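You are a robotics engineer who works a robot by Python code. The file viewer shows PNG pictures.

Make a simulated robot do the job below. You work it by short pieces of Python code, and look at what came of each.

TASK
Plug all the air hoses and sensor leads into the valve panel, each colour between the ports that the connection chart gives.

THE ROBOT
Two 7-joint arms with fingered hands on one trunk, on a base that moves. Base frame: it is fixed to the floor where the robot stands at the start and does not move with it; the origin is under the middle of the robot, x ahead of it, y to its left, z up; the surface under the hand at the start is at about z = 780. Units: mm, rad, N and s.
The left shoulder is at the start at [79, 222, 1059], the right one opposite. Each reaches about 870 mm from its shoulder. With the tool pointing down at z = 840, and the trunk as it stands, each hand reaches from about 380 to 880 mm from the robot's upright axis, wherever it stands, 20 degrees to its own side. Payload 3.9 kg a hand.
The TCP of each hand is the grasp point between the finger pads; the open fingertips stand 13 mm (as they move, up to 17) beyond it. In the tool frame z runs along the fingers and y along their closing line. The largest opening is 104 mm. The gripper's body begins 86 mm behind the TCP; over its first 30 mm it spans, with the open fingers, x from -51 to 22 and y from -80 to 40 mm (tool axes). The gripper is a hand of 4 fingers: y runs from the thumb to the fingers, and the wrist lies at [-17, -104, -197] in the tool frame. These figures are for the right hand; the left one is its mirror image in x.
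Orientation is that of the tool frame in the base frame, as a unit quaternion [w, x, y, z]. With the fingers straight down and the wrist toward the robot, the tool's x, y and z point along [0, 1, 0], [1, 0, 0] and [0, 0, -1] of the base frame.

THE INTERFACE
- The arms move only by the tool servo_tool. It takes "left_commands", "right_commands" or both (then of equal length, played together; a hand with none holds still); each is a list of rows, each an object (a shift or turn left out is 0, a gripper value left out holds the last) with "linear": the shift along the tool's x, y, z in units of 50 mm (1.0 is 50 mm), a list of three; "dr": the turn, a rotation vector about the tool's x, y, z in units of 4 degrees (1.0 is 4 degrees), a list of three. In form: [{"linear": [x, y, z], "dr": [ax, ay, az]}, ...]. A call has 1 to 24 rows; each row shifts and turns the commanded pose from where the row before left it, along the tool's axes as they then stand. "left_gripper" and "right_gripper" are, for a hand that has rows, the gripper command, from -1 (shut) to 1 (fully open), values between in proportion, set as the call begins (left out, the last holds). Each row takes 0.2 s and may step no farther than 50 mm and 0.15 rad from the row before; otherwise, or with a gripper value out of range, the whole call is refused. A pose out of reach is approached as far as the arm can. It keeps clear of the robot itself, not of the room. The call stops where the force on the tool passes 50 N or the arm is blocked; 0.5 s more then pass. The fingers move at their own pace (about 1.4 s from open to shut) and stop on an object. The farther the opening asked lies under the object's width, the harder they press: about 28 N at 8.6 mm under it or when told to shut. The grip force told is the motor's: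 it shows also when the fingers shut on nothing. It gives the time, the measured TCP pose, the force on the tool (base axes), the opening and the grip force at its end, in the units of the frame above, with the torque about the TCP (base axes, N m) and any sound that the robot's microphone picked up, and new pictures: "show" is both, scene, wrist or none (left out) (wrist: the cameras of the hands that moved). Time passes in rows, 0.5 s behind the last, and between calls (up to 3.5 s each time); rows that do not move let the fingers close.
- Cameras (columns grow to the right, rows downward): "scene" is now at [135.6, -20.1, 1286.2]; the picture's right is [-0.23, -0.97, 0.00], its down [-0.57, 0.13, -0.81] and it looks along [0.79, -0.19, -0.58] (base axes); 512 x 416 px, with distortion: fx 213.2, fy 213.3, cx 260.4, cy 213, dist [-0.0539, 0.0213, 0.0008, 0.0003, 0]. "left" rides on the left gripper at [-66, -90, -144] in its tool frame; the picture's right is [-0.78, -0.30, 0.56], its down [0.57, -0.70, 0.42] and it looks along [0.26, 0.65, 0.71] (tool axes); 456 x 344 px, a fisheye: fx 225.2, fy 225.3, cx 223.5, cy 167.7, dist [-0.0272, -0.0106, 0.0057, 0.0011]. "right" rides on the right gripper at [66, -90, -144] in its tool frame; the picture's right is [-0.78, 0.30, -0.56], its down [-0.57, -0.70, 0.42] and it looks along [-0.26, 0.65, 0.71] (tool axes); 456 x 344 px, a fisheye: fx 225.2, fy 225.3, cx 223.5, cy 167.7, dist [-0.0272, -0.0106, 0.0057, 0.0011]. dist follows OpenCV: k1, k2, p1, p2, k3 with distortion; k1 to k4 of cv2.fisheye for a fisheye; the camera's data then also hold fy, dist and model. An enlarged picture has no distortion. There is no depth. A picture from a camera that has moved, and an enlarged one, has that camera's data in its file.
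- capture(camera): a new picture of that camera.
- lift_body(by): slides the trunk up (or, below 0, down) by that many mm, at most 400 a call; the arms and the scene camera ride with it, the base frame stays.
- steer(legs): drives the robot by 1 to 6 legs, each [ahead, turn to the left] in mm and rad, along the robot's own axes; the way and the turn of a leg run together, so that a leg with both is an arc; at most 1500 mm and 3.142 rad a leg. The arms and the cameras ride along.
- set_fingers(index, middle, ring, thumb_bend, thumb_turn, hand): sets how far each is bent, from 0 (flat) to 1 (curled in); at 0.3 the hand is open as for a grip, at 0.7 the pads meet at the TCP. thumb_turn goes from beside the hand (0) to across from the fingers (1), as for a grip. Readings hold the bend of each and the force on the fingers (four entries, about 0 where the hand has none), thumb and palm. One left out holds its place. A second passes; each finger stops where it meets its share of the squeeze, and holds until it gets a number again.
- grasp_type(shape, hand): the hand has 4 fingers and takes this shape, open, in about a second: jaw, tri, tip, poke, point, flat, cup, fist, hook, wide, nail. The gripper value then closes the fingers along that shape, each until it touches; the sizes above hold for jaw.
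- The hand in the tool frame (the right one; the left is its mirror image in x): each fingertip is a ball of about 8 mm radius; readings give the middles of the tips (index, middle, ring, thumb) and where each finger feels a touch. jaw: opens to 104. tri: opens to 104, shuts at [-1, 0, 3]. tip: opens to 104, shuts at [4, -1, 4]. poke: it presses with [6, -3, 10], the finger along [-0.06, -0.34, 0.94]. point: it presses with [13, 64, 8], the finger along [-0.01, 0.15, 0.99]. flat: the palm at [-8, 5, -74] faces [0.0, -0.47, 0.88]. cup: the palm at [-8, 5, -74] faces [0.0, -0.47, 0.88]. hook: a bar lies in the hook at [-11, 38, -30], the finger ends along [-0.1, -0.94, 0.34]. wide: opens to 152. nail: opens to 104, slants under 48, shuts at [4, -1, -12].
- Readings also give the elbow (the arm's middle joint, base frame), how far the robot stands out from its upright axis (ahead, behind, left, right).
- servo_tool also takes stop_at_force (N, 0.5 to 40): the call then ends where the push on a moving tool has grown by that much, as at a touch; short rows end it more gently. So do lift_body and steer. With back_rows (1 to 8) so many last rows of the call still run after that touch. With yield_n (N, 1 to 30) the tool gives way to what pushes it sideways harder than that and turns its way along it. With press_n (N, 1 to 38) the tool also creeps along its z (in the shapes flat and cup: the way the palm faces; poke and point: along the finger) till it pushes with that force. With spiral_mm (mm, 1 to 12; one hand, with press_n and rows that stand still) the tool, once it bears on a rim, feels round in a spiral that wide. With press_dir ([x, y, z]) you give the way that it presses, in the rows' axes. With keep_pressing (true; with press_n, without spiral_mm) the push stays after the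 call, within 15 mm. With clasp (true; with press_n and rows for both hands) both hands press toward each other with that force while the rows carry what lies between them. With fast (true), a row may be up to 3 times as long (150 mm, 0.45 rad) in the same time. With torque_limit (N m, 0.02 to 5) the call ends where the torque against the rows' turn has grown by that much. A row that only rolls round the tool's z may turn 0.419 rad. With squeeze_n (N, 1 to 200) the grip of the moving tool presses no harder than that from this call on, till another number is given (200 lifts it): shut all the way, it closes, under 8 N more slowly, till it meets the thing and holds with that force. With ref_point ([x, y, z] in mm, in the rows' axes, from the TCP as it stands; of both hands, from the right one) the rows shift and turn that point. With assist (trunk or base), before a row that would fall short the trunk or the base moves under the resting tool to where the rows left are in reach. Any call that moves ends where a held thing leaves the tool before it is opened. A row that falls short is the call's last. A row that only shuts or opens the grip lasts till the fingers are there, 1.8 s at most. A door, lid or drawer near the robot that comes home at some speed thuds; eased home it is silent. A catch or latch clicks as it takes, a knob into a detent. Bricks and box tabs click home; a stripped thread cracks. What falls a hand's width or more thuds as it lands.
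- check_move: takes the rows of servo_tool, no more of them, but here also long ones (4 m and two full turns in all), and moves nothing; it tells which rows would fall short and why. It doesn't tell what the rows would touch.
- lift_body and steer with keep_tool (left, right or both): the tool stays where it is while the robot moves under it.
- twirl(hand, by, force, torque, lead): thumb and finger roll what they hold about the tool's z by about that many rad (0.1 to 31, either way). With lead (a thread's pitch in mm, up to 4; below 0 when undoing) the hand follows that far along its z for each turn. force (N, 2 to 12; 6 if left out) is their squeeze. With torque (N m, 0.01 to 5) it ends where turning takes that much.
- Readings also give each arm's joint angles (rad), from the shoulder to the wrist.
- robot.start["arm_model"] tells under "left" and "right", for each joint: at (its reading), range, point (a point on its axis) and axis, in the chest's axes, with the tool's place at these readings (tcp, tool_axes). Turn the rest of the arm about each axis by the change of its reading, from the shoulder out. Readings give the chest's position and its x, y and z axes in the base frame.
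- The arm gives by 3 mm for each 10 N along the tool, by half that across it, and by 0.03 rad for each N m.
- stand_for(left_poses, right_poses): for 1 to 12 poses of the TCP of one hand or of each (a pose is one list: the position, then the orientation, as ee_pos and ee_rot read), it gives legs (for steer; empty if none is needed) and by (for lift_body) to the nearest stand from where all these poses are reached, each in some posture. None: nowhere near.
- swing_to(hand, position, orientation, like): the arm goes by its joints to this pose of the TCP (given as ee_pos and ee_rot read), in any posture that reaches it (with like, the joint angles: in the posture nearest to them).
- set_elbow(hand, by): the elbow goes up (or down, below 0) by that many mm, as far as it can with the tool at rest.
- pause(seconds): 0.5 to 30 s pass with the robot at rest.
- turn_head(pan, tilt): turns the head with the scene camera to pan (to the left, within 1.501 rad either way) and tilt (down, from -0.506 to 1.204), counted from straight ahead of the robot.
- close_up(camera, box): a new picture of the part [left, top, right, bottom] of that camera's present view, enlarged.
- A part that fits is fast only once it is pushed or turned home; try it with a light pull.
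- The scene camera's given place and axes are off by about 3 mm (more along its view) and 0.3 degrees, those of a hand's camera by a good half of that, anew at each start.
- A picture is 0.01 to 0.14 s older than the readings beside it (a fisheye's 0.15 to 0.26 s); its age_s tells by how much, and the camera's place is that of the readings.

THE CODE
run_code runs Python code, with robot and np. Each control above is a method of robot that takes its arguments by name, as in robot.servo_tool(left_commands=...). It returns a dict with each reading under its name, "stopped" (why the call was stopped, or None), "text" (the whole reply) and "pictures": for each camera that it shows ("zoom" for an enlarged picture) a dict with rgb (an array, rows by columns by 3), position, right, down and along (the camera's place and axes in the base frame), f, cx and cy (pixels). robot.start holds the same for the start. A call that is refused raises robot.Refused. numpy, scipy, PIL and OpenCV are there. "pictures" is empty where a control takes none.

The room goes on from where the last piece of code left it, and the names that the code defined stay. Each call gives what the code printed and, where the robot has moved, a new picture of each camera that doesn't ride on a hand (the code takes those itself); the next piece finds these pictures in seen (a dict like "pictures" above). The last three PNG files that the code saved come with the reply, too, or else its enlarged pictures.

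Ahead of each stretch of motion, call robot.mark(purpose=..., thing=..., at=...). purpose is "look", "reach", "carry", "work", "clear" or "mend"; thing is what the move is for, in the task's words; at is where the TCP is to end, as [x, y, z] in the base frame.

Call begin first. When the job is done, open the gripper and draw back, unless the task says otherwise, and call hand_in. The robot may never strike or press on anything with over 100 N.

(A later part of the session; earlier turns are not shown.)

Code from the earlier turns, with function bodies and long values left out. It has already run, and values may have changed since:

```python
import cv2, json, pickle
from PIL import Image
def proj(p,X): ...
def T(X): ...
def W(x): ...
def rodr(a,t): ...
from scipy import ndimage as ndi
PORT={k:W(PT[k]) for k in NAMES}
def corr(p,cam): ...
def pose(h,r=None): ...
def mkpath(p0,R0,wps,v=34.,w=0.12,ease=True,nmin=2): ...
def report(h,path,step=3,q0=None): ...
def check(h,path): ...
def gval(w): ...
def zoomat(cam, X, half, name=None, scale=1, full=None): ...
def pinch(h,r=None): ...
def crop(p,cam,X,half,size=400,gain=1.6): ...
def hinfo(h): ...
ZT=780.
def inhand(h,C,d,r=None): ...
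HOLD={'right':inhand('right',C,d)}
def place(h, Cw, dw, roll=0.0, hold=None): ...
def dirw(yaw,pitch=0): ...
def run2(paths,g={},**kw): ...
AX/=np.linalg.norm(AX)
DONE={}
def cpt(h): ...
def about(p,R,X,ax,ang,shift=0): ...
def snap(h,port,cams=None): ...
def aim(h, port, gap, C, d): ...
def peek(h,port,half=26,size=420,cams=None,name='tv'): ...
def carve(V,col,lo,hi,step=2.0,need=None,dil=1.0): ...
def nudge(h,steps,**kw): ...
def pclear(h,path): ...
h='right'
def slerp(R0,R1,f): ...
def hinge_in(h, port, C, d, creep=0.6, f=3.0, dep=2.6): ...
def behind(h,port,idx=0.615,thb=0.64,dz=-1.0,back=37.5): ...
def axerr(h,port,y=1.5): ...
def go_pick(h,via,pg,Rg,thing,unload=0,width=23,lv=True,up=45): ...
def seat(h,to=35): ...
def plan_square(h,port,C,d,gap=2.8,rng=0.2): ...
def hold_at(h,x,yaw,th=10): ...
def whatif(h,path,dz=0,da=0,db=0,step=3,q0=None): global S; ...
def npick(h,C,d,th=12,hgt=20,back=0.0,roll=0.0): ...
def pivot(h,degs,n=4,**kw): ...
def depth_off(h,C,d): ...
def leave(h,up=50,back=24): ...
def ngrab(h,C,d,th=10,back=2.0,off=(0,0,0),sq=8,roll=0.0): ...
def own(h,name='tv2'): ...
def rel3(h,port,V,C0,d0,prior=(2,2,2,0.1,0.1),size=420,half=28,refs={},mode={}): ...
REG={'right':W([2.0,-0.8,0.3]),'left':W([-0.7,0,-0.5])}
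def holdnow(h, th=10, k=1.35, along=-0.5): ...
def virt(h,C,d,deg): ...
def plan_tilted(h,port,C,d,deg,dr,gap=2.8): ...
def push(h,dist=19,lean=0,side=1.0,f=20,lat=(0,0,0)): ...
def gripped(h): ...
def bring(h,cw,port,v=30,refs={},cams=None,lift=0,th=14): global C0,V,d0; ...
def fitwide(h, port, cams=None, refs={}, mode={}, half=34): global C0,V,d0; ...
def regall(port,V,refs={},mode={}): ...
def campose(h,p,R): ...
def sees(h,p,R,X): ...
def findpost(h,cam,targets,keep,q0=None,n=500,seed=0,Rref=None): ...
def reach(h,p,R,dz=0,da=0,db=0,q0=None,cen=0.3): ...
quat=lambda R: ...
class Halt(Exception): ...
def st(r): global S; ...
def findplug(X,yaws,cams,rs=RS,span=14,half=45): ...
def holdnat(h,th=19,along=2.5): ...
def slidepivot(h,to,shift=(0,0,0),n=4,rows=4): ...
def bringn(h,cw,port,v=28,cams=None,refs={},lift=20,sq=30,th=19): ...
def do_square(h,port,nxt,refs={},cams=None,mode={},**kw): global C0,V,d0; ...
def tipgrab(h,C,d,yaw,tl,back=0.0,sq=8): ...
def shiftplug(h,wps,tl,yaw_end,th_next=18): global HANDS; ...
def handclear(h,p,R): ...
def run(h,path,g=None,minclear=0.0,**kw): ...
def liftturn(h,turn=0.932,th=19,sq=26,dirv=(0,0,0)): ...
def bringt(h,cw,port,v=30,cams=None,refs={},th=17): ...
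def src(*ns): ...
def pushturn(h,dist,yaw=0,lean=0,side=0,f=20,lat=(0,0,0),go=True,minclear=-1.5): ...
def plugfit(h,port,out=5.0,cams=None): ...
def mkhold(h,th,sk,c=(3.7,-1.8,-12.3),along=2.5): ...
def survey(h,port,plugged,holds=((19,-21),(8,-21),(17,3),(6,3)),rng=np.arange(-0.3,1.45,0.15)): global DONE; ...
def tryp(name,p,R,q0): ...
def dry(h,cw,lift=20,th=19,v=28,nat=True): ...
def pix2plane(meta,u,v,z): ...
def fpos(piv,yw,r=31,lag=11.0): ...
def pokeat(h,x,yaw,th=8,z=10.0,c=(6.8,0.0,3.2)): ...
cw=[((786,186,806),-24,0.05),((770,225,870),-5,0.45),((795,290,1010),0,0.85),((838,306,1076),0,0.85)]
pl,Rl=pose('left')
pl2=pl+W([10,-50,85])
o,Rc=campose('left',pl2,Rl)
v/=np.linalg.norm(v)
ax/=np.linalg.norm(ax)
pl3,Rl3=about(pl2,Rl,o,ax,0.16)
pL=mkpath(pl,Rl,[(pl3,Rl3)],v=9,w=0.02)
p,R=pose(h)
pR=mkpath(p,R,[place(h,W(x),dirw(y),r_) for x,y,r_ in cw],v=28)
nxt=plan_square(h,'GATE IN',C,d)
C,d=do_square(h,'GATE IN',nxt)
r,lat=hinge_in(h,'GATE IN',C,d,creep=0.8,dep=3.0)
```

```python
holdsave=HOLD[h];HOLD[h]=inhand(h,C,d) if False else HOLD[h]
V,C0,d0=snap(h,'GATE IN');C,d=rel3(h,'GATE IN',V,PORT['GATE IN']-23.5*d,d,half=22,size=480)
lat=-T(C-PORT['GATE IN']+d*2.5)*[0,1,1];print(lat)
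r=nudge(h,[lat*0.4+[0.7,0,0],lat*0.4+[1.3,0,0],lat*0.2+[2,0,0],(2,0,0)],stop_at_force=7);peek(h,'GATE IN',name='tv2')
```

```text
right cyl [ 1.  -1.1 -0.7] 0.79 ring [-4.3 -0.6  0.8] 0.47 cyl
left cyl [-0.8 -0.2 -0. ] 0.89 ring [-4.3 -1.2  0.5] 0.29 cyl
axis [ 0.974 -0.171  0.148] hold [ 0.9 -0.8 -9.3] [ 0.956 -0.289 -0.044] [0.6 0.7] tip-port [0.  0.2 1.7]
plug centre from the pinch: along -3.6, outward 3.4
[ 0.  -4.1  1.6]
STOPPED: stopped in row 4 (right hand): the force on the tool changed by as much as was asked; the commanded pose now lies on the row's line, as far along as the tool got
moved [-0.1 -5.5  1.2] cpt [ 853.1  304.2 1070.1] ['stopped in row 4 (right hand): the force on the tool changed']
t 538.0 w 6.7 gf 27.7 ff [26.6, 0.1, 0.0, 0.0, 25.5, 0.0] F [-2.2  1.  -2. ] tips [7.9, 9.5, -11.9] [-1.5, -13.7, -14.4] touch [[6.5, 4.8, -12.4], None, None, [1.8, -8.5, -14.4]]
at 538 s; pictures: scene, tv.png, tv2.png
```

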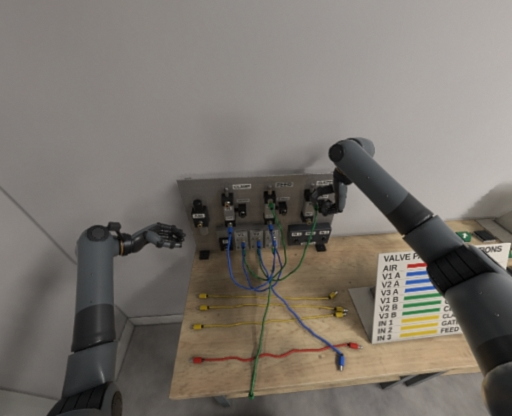

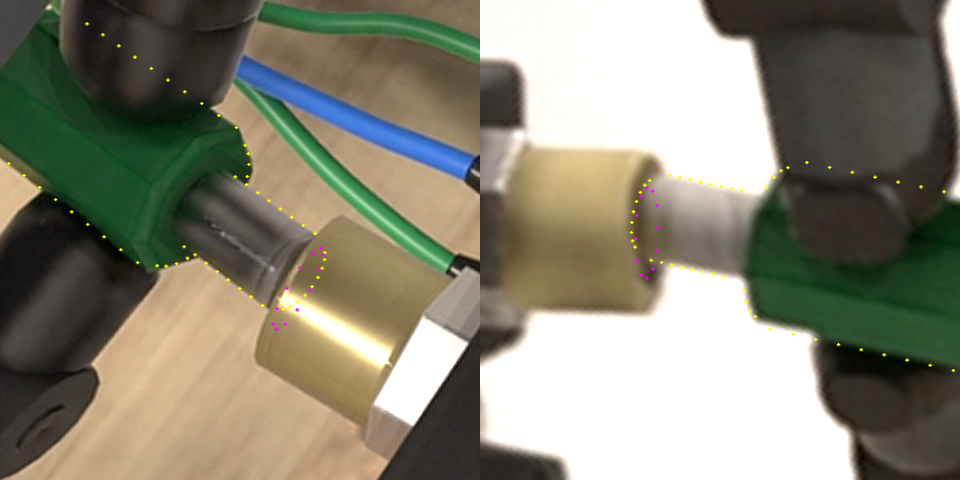

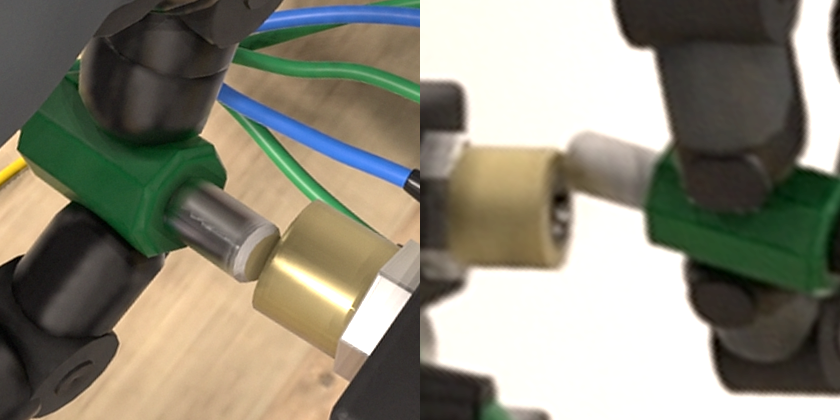

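```python
X=W([780,400,950])
V,C0,d0=snap(h,'GATE IN');za=zoomat('left',X,230);zb=zoomat('scene',X,230)
a=crop(za,'left',X,210,600,1.5)[0];b=crop(zb,'scene',X,210,600,1.5)[0]
Image.fromarray(np.hstack([a,b])).save('tv2.png')
dd=W([0.95,-0.17,0.26]);dd/=np.linalg.norm(dd)
C,d=rel3(h,'GATE IN',V,PORT['GATE IN']+W([0,-3,6.5])-25*dd,dd,half=26,size=480,prior=(2,2,2,0.12,0.12))
for dr in (0,-0.4,-0.8,-1.2,-1.6):
    q_=about(*aim(h,'GATE IN',-12,C,d),PORT['GATE IN'],AX,dr);print(dr,handclear(h,*q_),T(q_[0]+q_[1]@[68,-95,-150]),check(h,mkpath(*pose(h),[q_]))[:110])
```

```text
right cyl [ 1.4  0.3 -0.2] 0.81 ring [-0.9 -1.7 -0.6] 0.39 cyl
left cyl [-0.8 -0.2 -0.3] 0.89 ring [-1.2 -0.7  2.7] 0.46 cyl
axis [ 0.954 -0.196  0.228] hold [ 0.2 -2.  -9.6] [ 0.936 -0.332 -0.117] [0.6 0.6] tip-port [-0.9 -5.2  6.1]
plug centre from the pinch: along -3.2, outward 3.2
0 (2.2, 'box306/9') [ 978.5  250.4 1209.3] every row is in reach
-0.4 (2.8, 'box306/10') [ 978.7  306.5 1220.3] every row is in reach
-0.8 (5.5, 'box306/8') [ 978.9  362.5 1208.7] every row is in reach
-1.2 (6.2, 'plate/11') [ 979.1  409.5 1176.2] every row is in reach
-1.6 (-23.2, 'box450/12') [ 979.3  440.1 1128. ] right hand would fall short: row 13, 14, 15 (row 13: the arm is stretched; short by 3.0 mm and 0.105 rad; no c
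at 546 s; pictures: scene, tv2.png, tv.png
```

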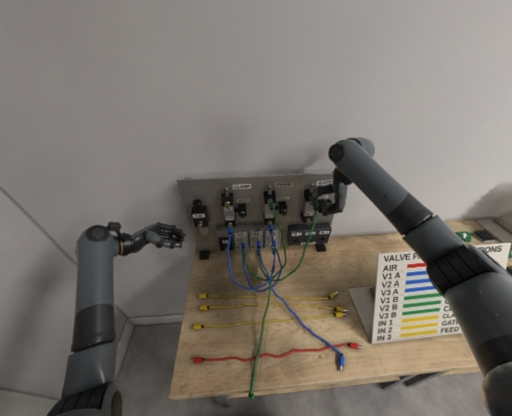

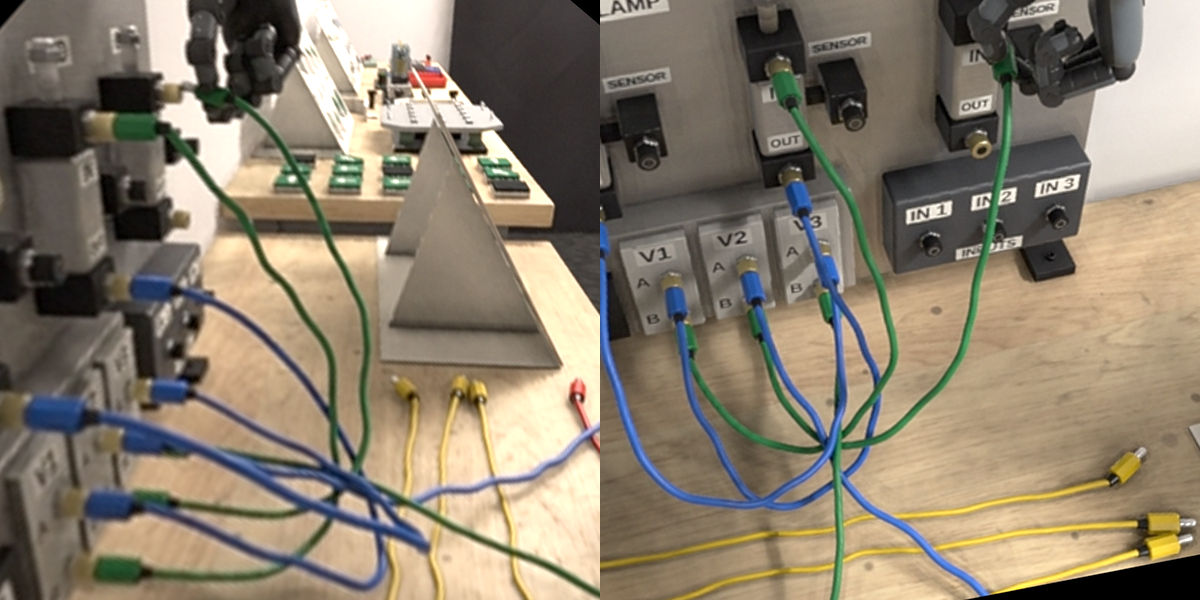

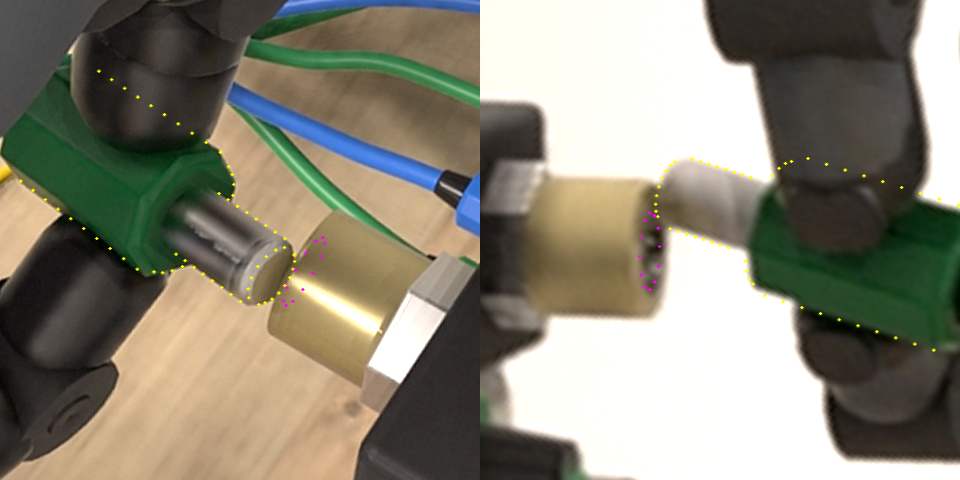

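```python
pc=corr(seen['scene'],'scene')
ga=np.arange(1150,800,-1.0);gb=np.arange(250,-150,-1.0)
Xg=W(np.stack(np.broadcast_arrays(ga[:,None],gb[None,:],ZT),2).reshape(-1,3));uv=proj(pc,Xg).reshape(len(ga),len(gb),2).astype(np.float32)
im=cv2.remap(seen['scene']['rgb'],uv[...,0],uv[...,1],cv2.INTER_CUBIC)
gb2=np.arange(1100,700,-1.0);Xg=W(np.stack(np.broadcast_arrays(ga[:,None]+300,gb2[None,:],0),2).reshape(-1,3))
ga3=np.arange(1300,600,-2.0);gb3=np.arange(1600,800,-2.0);Xg=W(np.stack(np.broadcast_arrays(ga3[:,None],gb3[None,:],0),2).reshape(-1,3));uv=proj(pc,Xg).reshape(len(ga3),len(gb3),2).astype(np.float32)
im2=cv2.remap(seen['scene']['rgb'],uv[...,0],uv[...,1],cv2.INTER_CUBIC)
for x in range(850,1150,50): cv2.putText(im,str(x),(0,1150-x+4),0,0.4,(255,0,0),1)
for x in range(700,1300,100): cv2.putText(im2,str(x),(0,(1300-x)//2+4),0,0.4,(255,0,0),1)
Image.fromarray(np.hstack([im,im2])).resize((1200,525)).save('map.png')
```

```text
at 546 s; pictures: map.png
```

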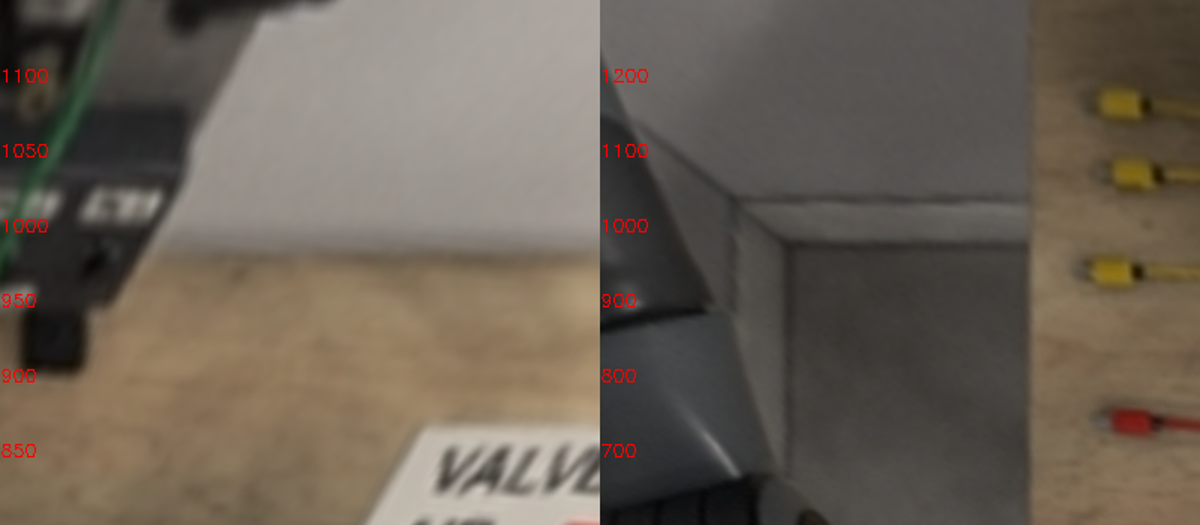

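```python
nxt=plan_tilted(h,'GATE IN',C,d,8.5,0.0,gap=2.6)
q_=(nxt[0]+AX*15,nxt[1]);print(handclear(h,*q_),T(q_[0]+q_[1]@[68,-95,-150]))
robot.mark(purpose='mend',thing='green hose plug back before the GATE IN bore',at=nxt[0].tolist())
p0,R0=pose(h)
run(h,mkpath(p0,R0,[(p0-AX*3.5,R0),nxt],v=7,w=0.06),stop_at_force=5)
V,C0,d0=snap(h,'GATE IN');hinfo(h)
C,d=rel3(h,'GATE IN',V,C0,d0,half=22,size=480)
```

```text
(5.1, 'box306/8') [ 960.1  242.3 1215.9]
t 547.9 right at [ 853.8  315.5 1068.4] err [ 0.7 -0.3  1.9] rot 0.010 F [ 0.2  0.3 -1. ] w 7.4 gf 12.7
t 547.9 w 7.4 gf 12.7 ff [14.6, 0.0, 0.0, 0.0, 14.7, 0.0] F [ 0.2  0.3 -1. ] tips [7.2, 8.5, -12.5] [2.8, -16.3, -12.4] touch [[7.1, 3.1, -11.3], None, None, [3.2, -10.9, -12.7]]
right cyl [ 0.8 -1.5 -1.1] 0.76 ring [-2.8 -3.6 -0.4] 0.42 cyl
left cyl [-1.1 -0.2 -0.3] 0.91 ring [-3.3 -0.8 -0.3] 0.36 cyl
axis [ 0.96  -0.277  0.047] hold [ 1.8 -2.8 -8.1] [ 0.959 -0.198 -0.202] [0.6 0.6] tip-port [-0.8 -2.6 -0.1]
plug centre from the pinch: along -4.1, outward 3.6
at 548 s; pictures: scene, tv.png
```

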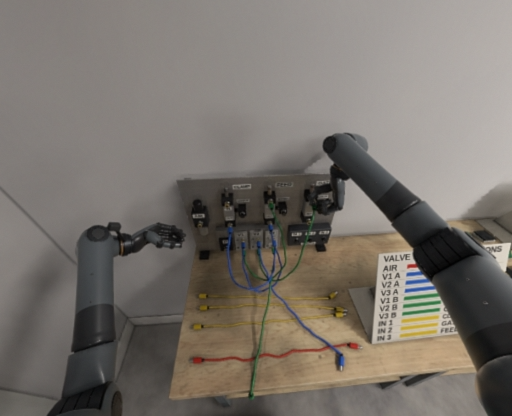

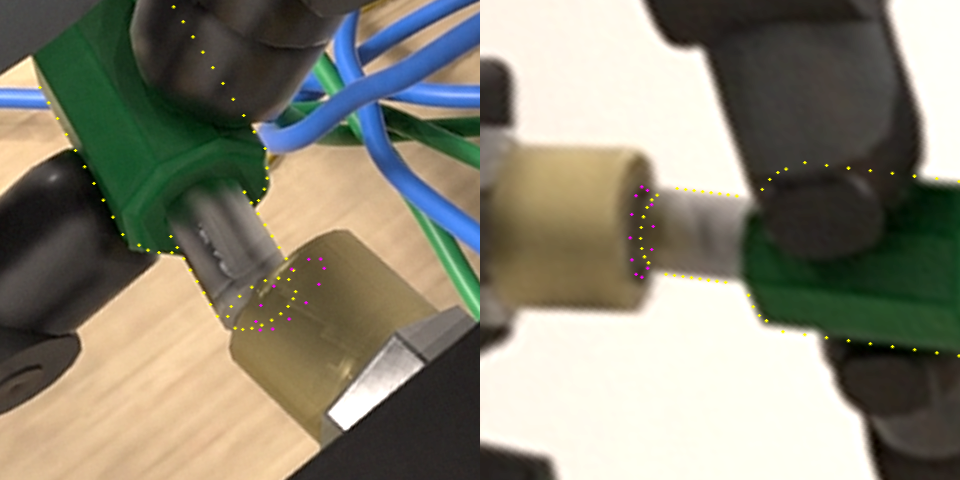

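```python
def plan_axis(h,port,C,d,axt,dr,gap=3.0,creep=0.0):
    # hand turned so that the port's axis reads axt in the tool frame, rolled by dr; the real tip gap mm before the mouth
    p,R=pose(h);c,dl=inhand(h,C,d);HOLD[h]=(c,dl);axt=np.array(axt,float);axt/=np.linalg.norm(axt)
    v=R@axt;ax=np.cross(v,AX);s=np.linalg.norm(ax);R2=rodr(AX,dr)@(rodr(ax/s,np.arcsin(s)) if s>1e-6 else np.eye(3))@R
    d2=R2@dl;return PORT[port]-d2*gap-R2@(c+25*dl+[0,0,-creep]),R2
nxt=plan_axis(h,'GATE IN',C,d,(0.966,-0.255,-0.03),0.55,gap=4.0,creep=0.7)
q_=(nxt[0]+AX*16,nxt[1]);print(handclear(h,*q_),T(q_[0]+q_[1]@[68,-95,-150]),T(nxt[1][:,2]))
p0,R0=pose(h);pb=mkpath(p0,R0,[(p0-AX*4,R0),((p0+nxt[0])/2-AX*4,slerp(R0,nxt[1],0.5)),nxt],v=7,w=0.13)
assert pclear(h,pb)[0][0]>3 and T(nxt[1][:,2])[1]>0.9
robot.mark(purpose='mend',thing='green hose plug back before the GATE IN bore',at=nxt[0].tolist())
run(h,pb)
V,C0,d0=snap(h,'GATE IN');hinfo(h)
C,d=rel3(h,'GATE IN',V,C0,d0,half=22,size=480)
```

```text
(0.8, 'plate/11') [ 959.7  185.9 1170.8] [-0.   1.  -0.2]
Traceback (most recent call last):
  File "code287", line 9, in <module>
    assert pclear(h,pb)[0][0]>3 and T(nxt[1][:,2])[1]>0.9
           ^^^^^^^^^^^^^^^^^^^^^^^^^^^^^^^^^^^^^^^^^^^^^^
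AssertionError
at 548 s; pictures: none, as the robot has not moved
```

```python
nxt=plan_axis(h,'GATE IN',C,d,(0.966,-0.255,-0.03),0.44,gap=4.0,creep=1.0)
q_=(nxt[0]+AX*16,nxt[1]);print(handclear(h,*q_),T(q_[0]+q_[1]@[68,-95,-150]),T(nxt[1][:,2]))
p0,R0=pose(h);pb=mkpath(p0,R0,[(p0-AX*4,R0),((p0+nxt[0])/2-AX*4,slerp(R0,nxt[1],0.5)),nxt],v=7,w=0.13)
print(pclear(h,pb));assert pclear(h,pb)[0][0]>3
robot.mark(purpose='mend',thing='green hose plug back before the GATE IN bore',at=nxt[0].tolist())
run(h,pb)
V,C0,d0=snap(h,'GATE IN');hinfo(h)
C,d=rel3(h,'GATE IN',V,C0,d0,half=22,size=480)
```

```text
(11.6, 'GATE IN/8') [ 959.7  197.3 1183.3] [-0.   1.  -0.3]
((13.3, 'plate/11'), 5)
t 550.0 right at [ 850.6  320.7 1071. ] err [ 0.8  1.1 -1.1] rot 0.005 F [ 0.3 -0.5 -0.8] w 7.5 gf 12.2
t 550.0 w 7.5 gf 12.2 ff [13.5, 0.1, 0.0, 0.0, 13.3, 0.0] F [ 0.3 -0.5 -0.8] tips [7.2, 8.5, -12.5] [0.6, -16.1, -13.7] touch [[6.9, 4.3, -11.0], None, None, [2.5, -10.3, -13.2]]
right cyl [ 0.6 -1.3 -1.7] 0.74 ring [-3.1 -1.4  0.4] 0.29 cyl
left cyl [-1.  -0.2 -0.1] 0.97 ring [-1.3 -0.3 -0.2] 0.91 ring
axis [ 0.973 -0.224  0.048] hold [ 1.1 -1.9 -8.6] [ 0.937 -0.239 -0.253] [0.6 0.7] tip-port [-4.3  1.2 -0.6]
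plug centre from the pinch: along -4.2, outward 3.5
at 550 s; pictures: scene, tv.png
```

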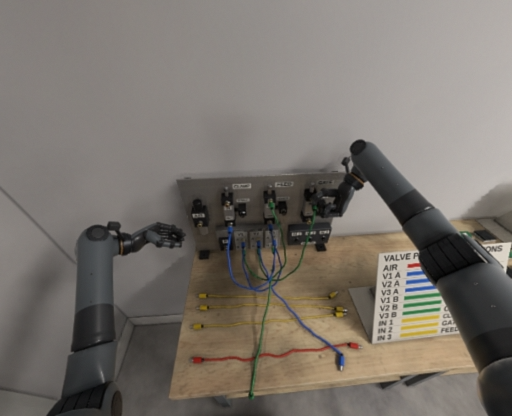

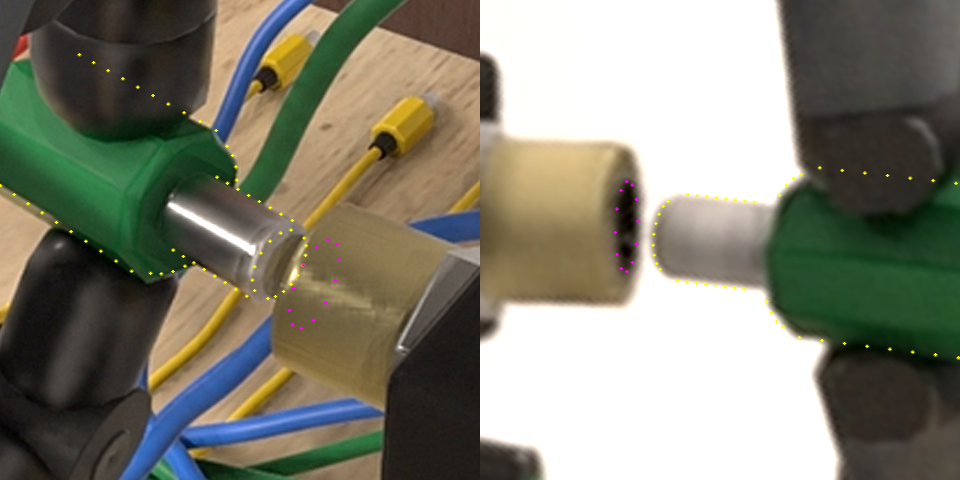

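```python
dt=T(d)/T(d)[0]
robot.mark(purpose='work',thing='green hose plug into GATE IN',at=(pose(h)[0]+AX*15).tolist())
r=nudge(h,[dt*1.5+[0,0.4,0.4],dt*3,dt*3,(1.5,-1.7,0.4),(1.8,-1.7,0.4),(2,-1.0,0.2),(2,0,0)],stop_at_force=13);peek(h,'GATE IN')
```

```text
moved [10.8 -4.6 -0.1] cpt [ 860.5  311.  1069.9] []
t 552.1 w 5.7 gf 27.7 ff [25.2, 0.1, 0.1, 0.0, 23.5, 0.0] F [-9.6  2.2 -3.2] tips [8.3, 8.9, -11.2] [-0.4, -13.7, -13.2] touch [[6.7, 5.7, -12.0], None, None, [0.7, -8.9, -13.1]]
at 552 s; pictures: scene, tv.png
```

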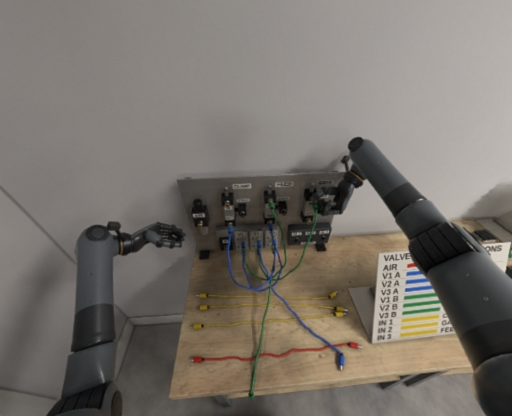

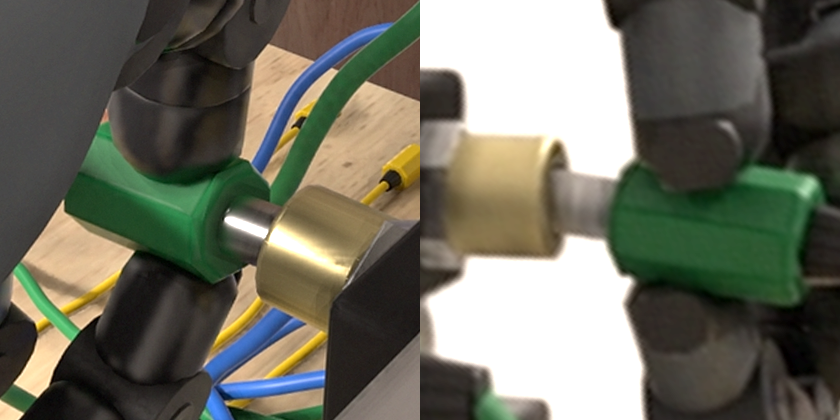

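```python
C,d=plugfit(h,'GATE IN',out=7.5);print(T(pinch(h)-PORT['GATE IN']))
pa=pushturn(h,11,0,4,0,go=False);print([T(x[0]+x[1]@[68,-95,-150]).round() for x in pa])
```

```text
right cyl [ 1.4  1.  -0. ] 0.81 ring [-2.6 -4.2 -2.5] 0.41 cyl
left cyl [ 0.3 -0.1  1.2] 0.91 ring [-0.1  0.3 -2.6] 0.40 cyl
axis [ 0.963 -0.262  0.069] tip-port [ 0.7 -6.1 -1.3] shoulder-port [-35.8   3.8  -3.9] [0.4 0.6]
[-14.8  -1.3  -1.2]
[(10.4, 'GATE IN/8'), (9.6, 'GATE SENSOR/1'), (7.9, 'box306/8'), (5.9, 'box306/8')] ax in tool [ 1.  -0.3  0. ]
[array([ 956.,  192., 1182.]), array([ 956.,  190., 1182.]), array([ 955.,  188., 1183.]), array([ 958.,  188., 1183.])]
at 552 s; pictures: tv.png
```

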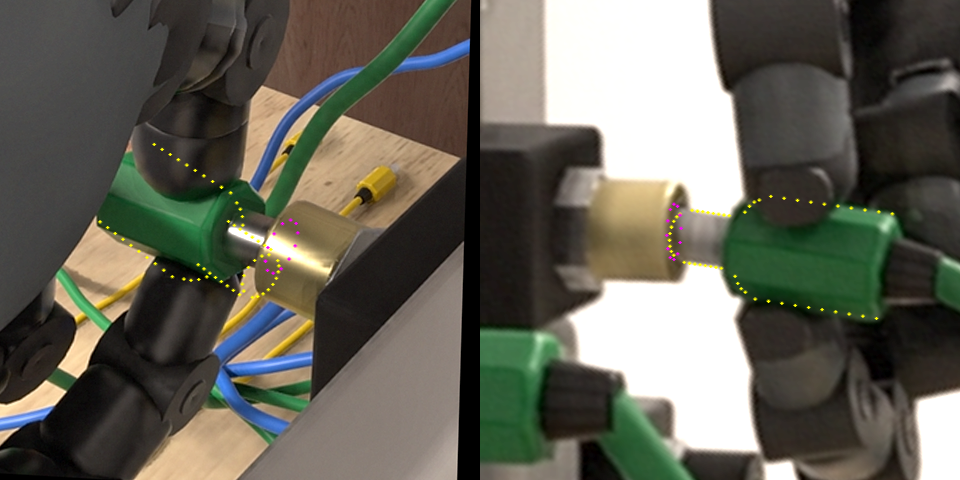

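```python
ok=pushturn(h,12,0,2.5,1.8,f=17);print(ok,cpt(h));peek(h,'GATE IN')
```

```text
[(10.9, 'GATE IN/8'), (10.0, 'GATE SENSOR/1'), (8.3, 'box306/8'), (6.3, 'box306/8')] ax in tool [ 1.  -0.3  0. ]
t 553.3 right at [ 868.1  315.6 1072.4] err [-5.8 -1.2 -0.2] rot 0.009 F [-20.    1.   -5.6] w 4.3 gf 28.0
[] moved [ 6.8 -0.6  1.5]
t 553.3 w 4.3 gf 28.0 ff [23.8, 0.0, 0.0, 0.0, 21.4, 0.1] F [-20.    1.   -5.6] tips [8.3, 8.9, -11.2] [-5.6, -11.6, -14.8] touch [[5.6, 3.9, -11.9], None, None, [-2.4, -7.2, -14.5]]
False [ 868.3  304.7 1069.8]
at 553 s; pictures: scene, tv.png
```

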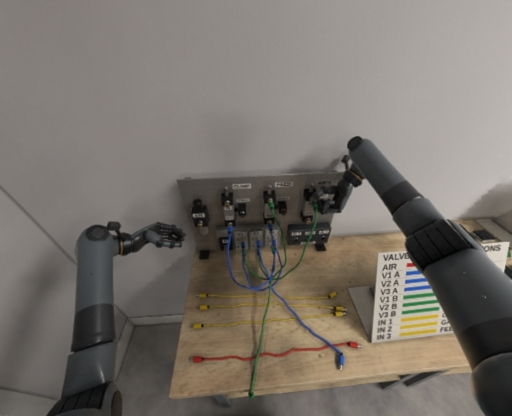

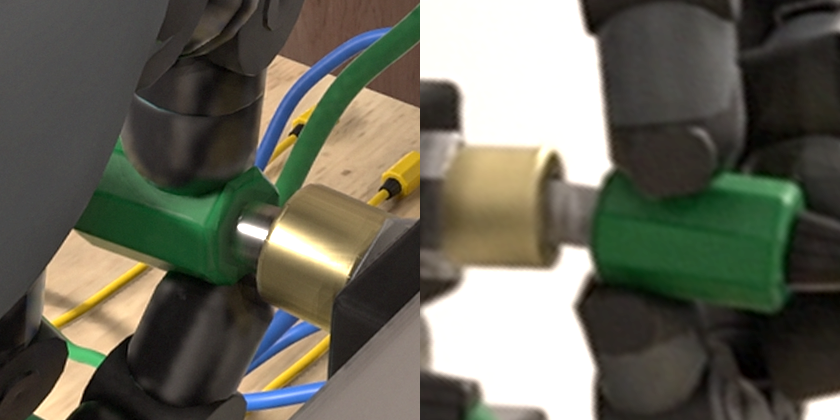

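```python
r=nudge(h,[(0.3,0.2,1.4),(0.5,0.2,1.3),(1.0,0,0)],stop_at_force=10);peek(h,'GATE IN')
```

```text
moved [ 1.8 -1.4  1.1] cpt [ 870.   303.6 1071.1] []
t 554.3 w 3.7 gf 27.9 ff [27.0, 0.0, 0.1, 0.1, 20.9, 0.0] F [-23.    2.   -9.5] tips [8.3, 8.9, -11.2] [-6.0, -10.2, -14.6] touch [[6.8, 4.9, -12.8], None, None, [-3.8, -5.2, -14.3]]
at 554 s; pictures: scene, tv.png
```

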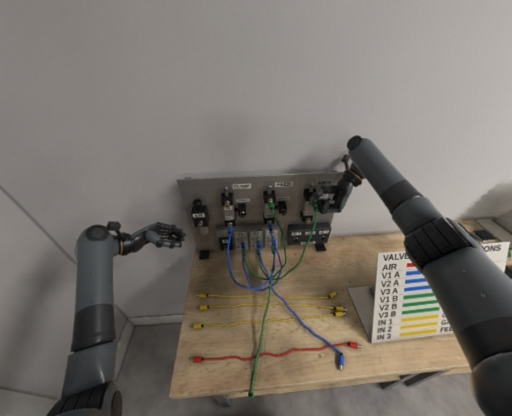

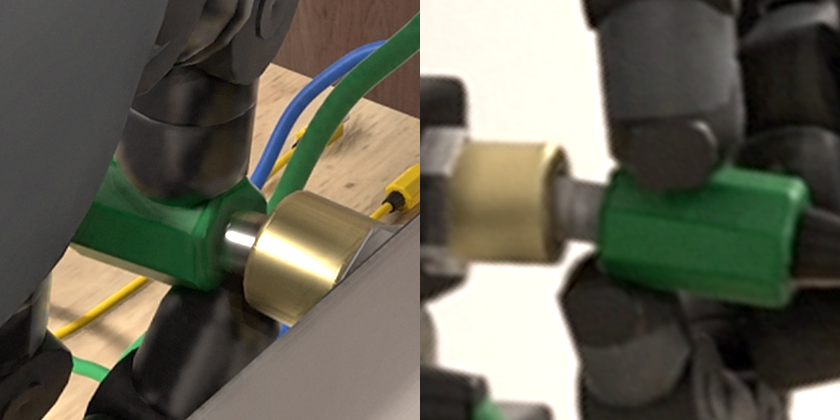

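```python
robot.mark(purpose='mend',thing='green plug in GATE IN: fresh grip on its rear half',at=(PORT['GATE IN']-AX*25).tolist())
nudge(h,[(-3,0,-1.2),(-3,0,-1.2)])
def pose_axis(h,X,axt,dr=0.0,c=(4.0,-2.0,-12.6)):
    p,R=pose(h);axt=np.array(axt,float);axt/=np.linalg.norm(axt);v=R@axt;ax=np.cross(v,AX);s=np.linalg.norm(ax);R2=rodr(AX,dr)@(rodr(ax/s,np.arcsin(s)) if s>1e-6 else np.eye(3))@R
    return X-R2@(np.array(c)*[1 if h=='right' else -1,1,1]),R2
tg=pose_axis(h,PORT['GATE IN']+W([-25,0.8,-1.2]),(0.89,-0.39,0.22),-0.15)
p0,R0=pose(h);pb=[(p0,R0),(p0,R0)]+mkpath(p0,R0,[tg],v=5,w=0.07);print(pclear(h,pb))
run(h,pb,g=gval(25));hinfo(h)
C,d=plugfit(h,'GATE IN',out=6);print(T(pinch(h)-PORT['GATE IN']),inhand(h,C,d))
```

```text
moved [ 0.4  1.7 -0.6] cpt [ 871.5  307.9 1066.7] []
t 555.0 w 3.9 gf 28.3 ff [27.0, 0.1, 0.0, 0.0, 24.8, 0.0] F [-10.2   1.1  -3.5] tips [8.3, 8.9, -11.2] [-5.4, -12.1, -14.7] touch [[6.5, 4.9, -12.4], None, None, [-3.0, -7.0, -13.9]]
((8.8, 'box306/8'), 0)
t 559.0 right at [ 857.3  318.4 1071.1] err [ 2.8 -0.5  1.6] rot 0.013 F [ 0.3 -0.4  0.8] w 25.9 gf 0.0
t 559.0 w 25.9 gf 0.0 ff [0.0, 0.0, 0.0, 0.0, 0.1, 0.0] F [ 0.3 -0.4  0.8] tips [8.7, 20.1, -12.8] [0.4, -20.5, -12.8] touch None
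right cyl [ 0.4 -0.3 -0.4] 0.64 ring [-2.  -1.9 -1.1] 0.34 cyl
left cyl [0.1 0.  0.2] 0.89 ring [-2.9 -0.7 -0.8] 0.37 cyl
axis [ 0.994 -0.02   0.105] tip-port [ 4.2 -0.6  0. ] shoulder-port [-33.5   0.2  -4. ] [0.4 0.6]
[-22.5  -0.6  -1.2] (array([  6.4,   0.2, -11.3]), array([ 0.9, -0.5,  0.2]))
at 559 s; pictures: scene, tv.png
```

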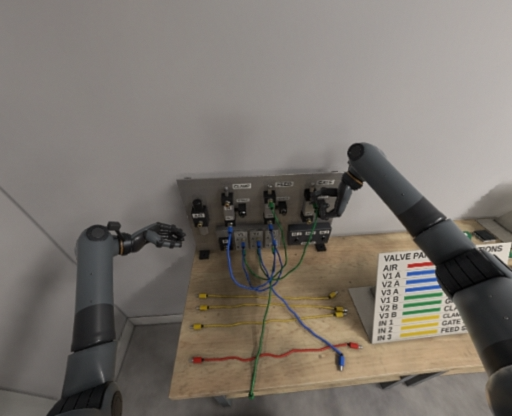

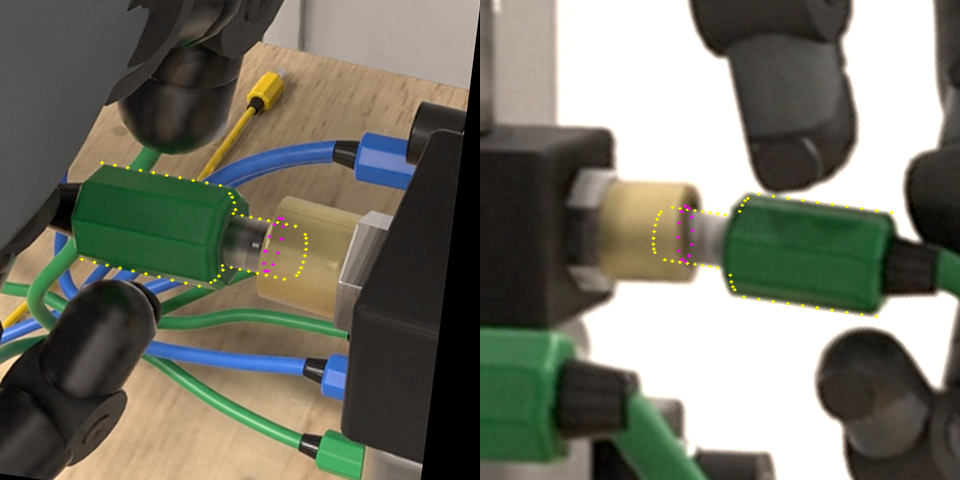

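```python
robot.mark(purpose='work',thing='green hose plug into GATE IN',at=(PORT['GATE IN']-AX*17).tolist())
r=nudge(h,[(-1.5,1.3,-0.3),(0,0,0),(0,0,0),(0,0,0)],right_gripper=-1,squeeze_n=27)
peek(h,'GATE IN',name='tv2')
ok=push(h,15,0,side=1.0,f=23);print(ok);peek(h,'GATE IN')
```

```text
moved [-0.8  2.4 -1.5] cpt [ 862.4  307.8 1064.2] ['left_mean force: [0.04, 0.21, -0.12]', 'right_mean force: [0.01, 0.27, 0.18]']
t 560.3 w 11.4 gf 26.3 ff [19.7, 0.0, 0.0, 0.1, 18.6, 0.1] F [ 1.8  1.  -0.5] tips [7.4, 9.3, -12.5] [0.6, -14.0, -15.3] touch [[5.8, 4.6, -13.8], None, None, [2.5, -8.9, -13.6]]
t 561.7 right at [ 864.3  319.6 1069.7] err [-7.2 -1.4 -0.8] rot 0.006 F [-15.2   1.5  -0.4] w 7.6 gf 27.4
[] moved [ 7.8 -1.1  0.1]
t 561.7 w 7.6 gf 27.4 ff [23.5, 0.1, 0.0, 0.0, 21.5, 0.0] F [-15.2   1.5  -0.4] tips [8.2, 10.1, -12.1] [-4.5, -11.1, -14.9] touch [[6.1, 6.0, -12.7], None, None, [-1.0, -6.1, -13.2]]
False
at 562 s; pictures: scene, tv2.png, tv.png
```

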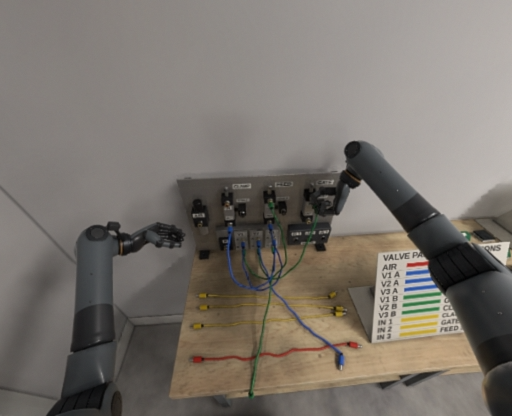

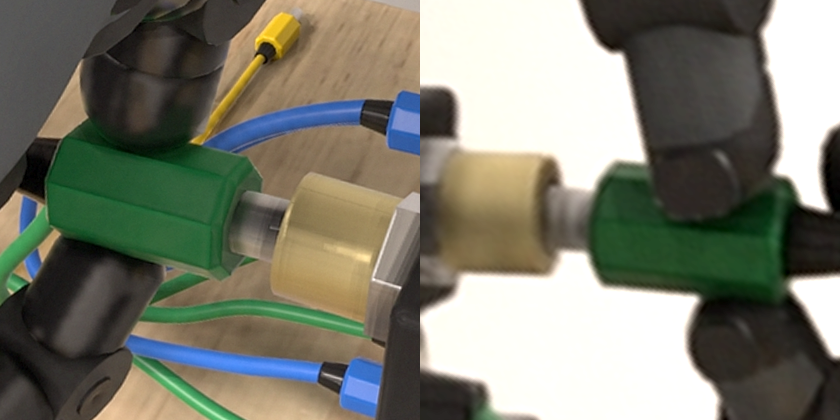

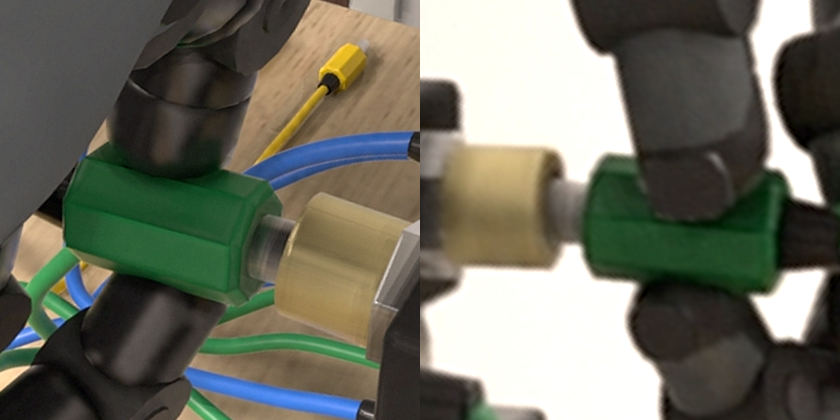

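```python
r=nudge(h,[(0.3,0,1.5),(0.8,0,1.3),(1.5,0,0.3),(1.5,0,0)],stop_at_force=12);peek(h,'GATE IN')
```

```text
moved [4.2 0.4 2.5] cpt [ 867.5  304.6 1072.2] ['heard: snap']
t 563.0 w 7.1 gf 26.7 ff [25.2, 0.1, 0.0, 0.0, 20.7, 0.0] F [-11.9   0.7  -4.8] tips [8.2, 10.1, -12.1] [-3.0, -10.7, -15.7] touch [[6.9, 6.5, -13.5], None, None, [-0.9, -6.6, -14.2]]
at 563 s; pictures: scene, tv.png
```

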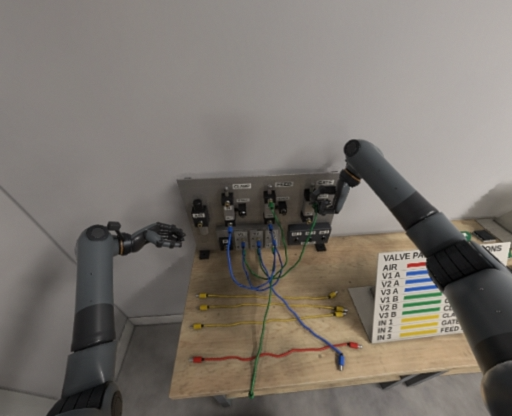

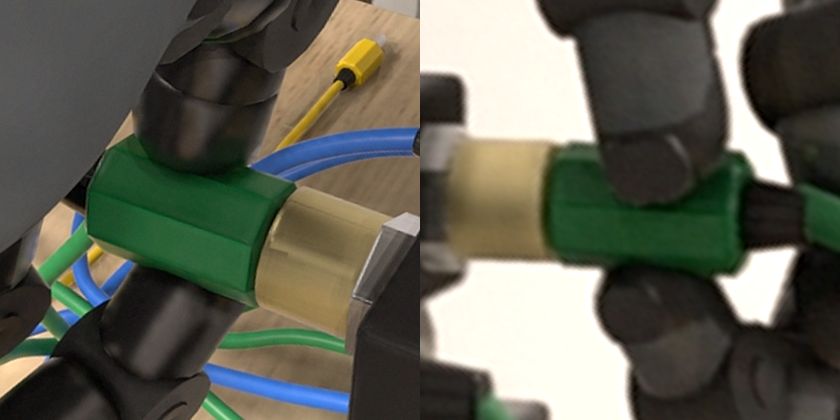

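```python
DONE['GATE IN']='g2'
X=W([770,400,950])
V={c:zoomat(c,X,230) for c in ('scene','left')}
G=carve(V,'green',(690,290,830),(850,470,1085),step=2.5,dil=0.3)
for z in range(840,1085,20):
    m=np.abs(G[:,2]-z)<3
    if m.any():
        g=G[m];lab=ndi.label(np.histogramdd(g[:,:2],bins=(np.arange(690,855,8),np.arange(290,475,8)))[0]>0,np.ones((3,3)))
        print(z,[(int(694+8*c[0]),int(294+8*c[1])) for c in ndi.center_of_mass(lab[0]>0,lab[0],range(1,lab[1]+1))])
a=crop(V['left'],'left',X,210,600,1.5)[0];b=crop(V['scene'],'scene',X,210,600,1.5)[0]
Image.fromarray(np.hstack([a,b])).save('tv2.png')
```

```text
840 [(699, 467)]
860 [(742, 446), (758, 398)]
880 [(750, 454), (758, 422)]
900 [(758, 454)]
920 [(742, 378)]
940 [(742, 414)]
980 [(774, 350), (834, 314)]
1020 [(753, 353), (792, 332)]
1040 [(718, 374), (719, 426), (748, 353), (750, 430), (782, 426), (802, 326), (830, 434)]
1060 [(726, 430), (787, 432), (816, 312), (842, 442)]
1080 [(798, 442), (844, 310)]
at 563 s; pictures: tv2.png
```

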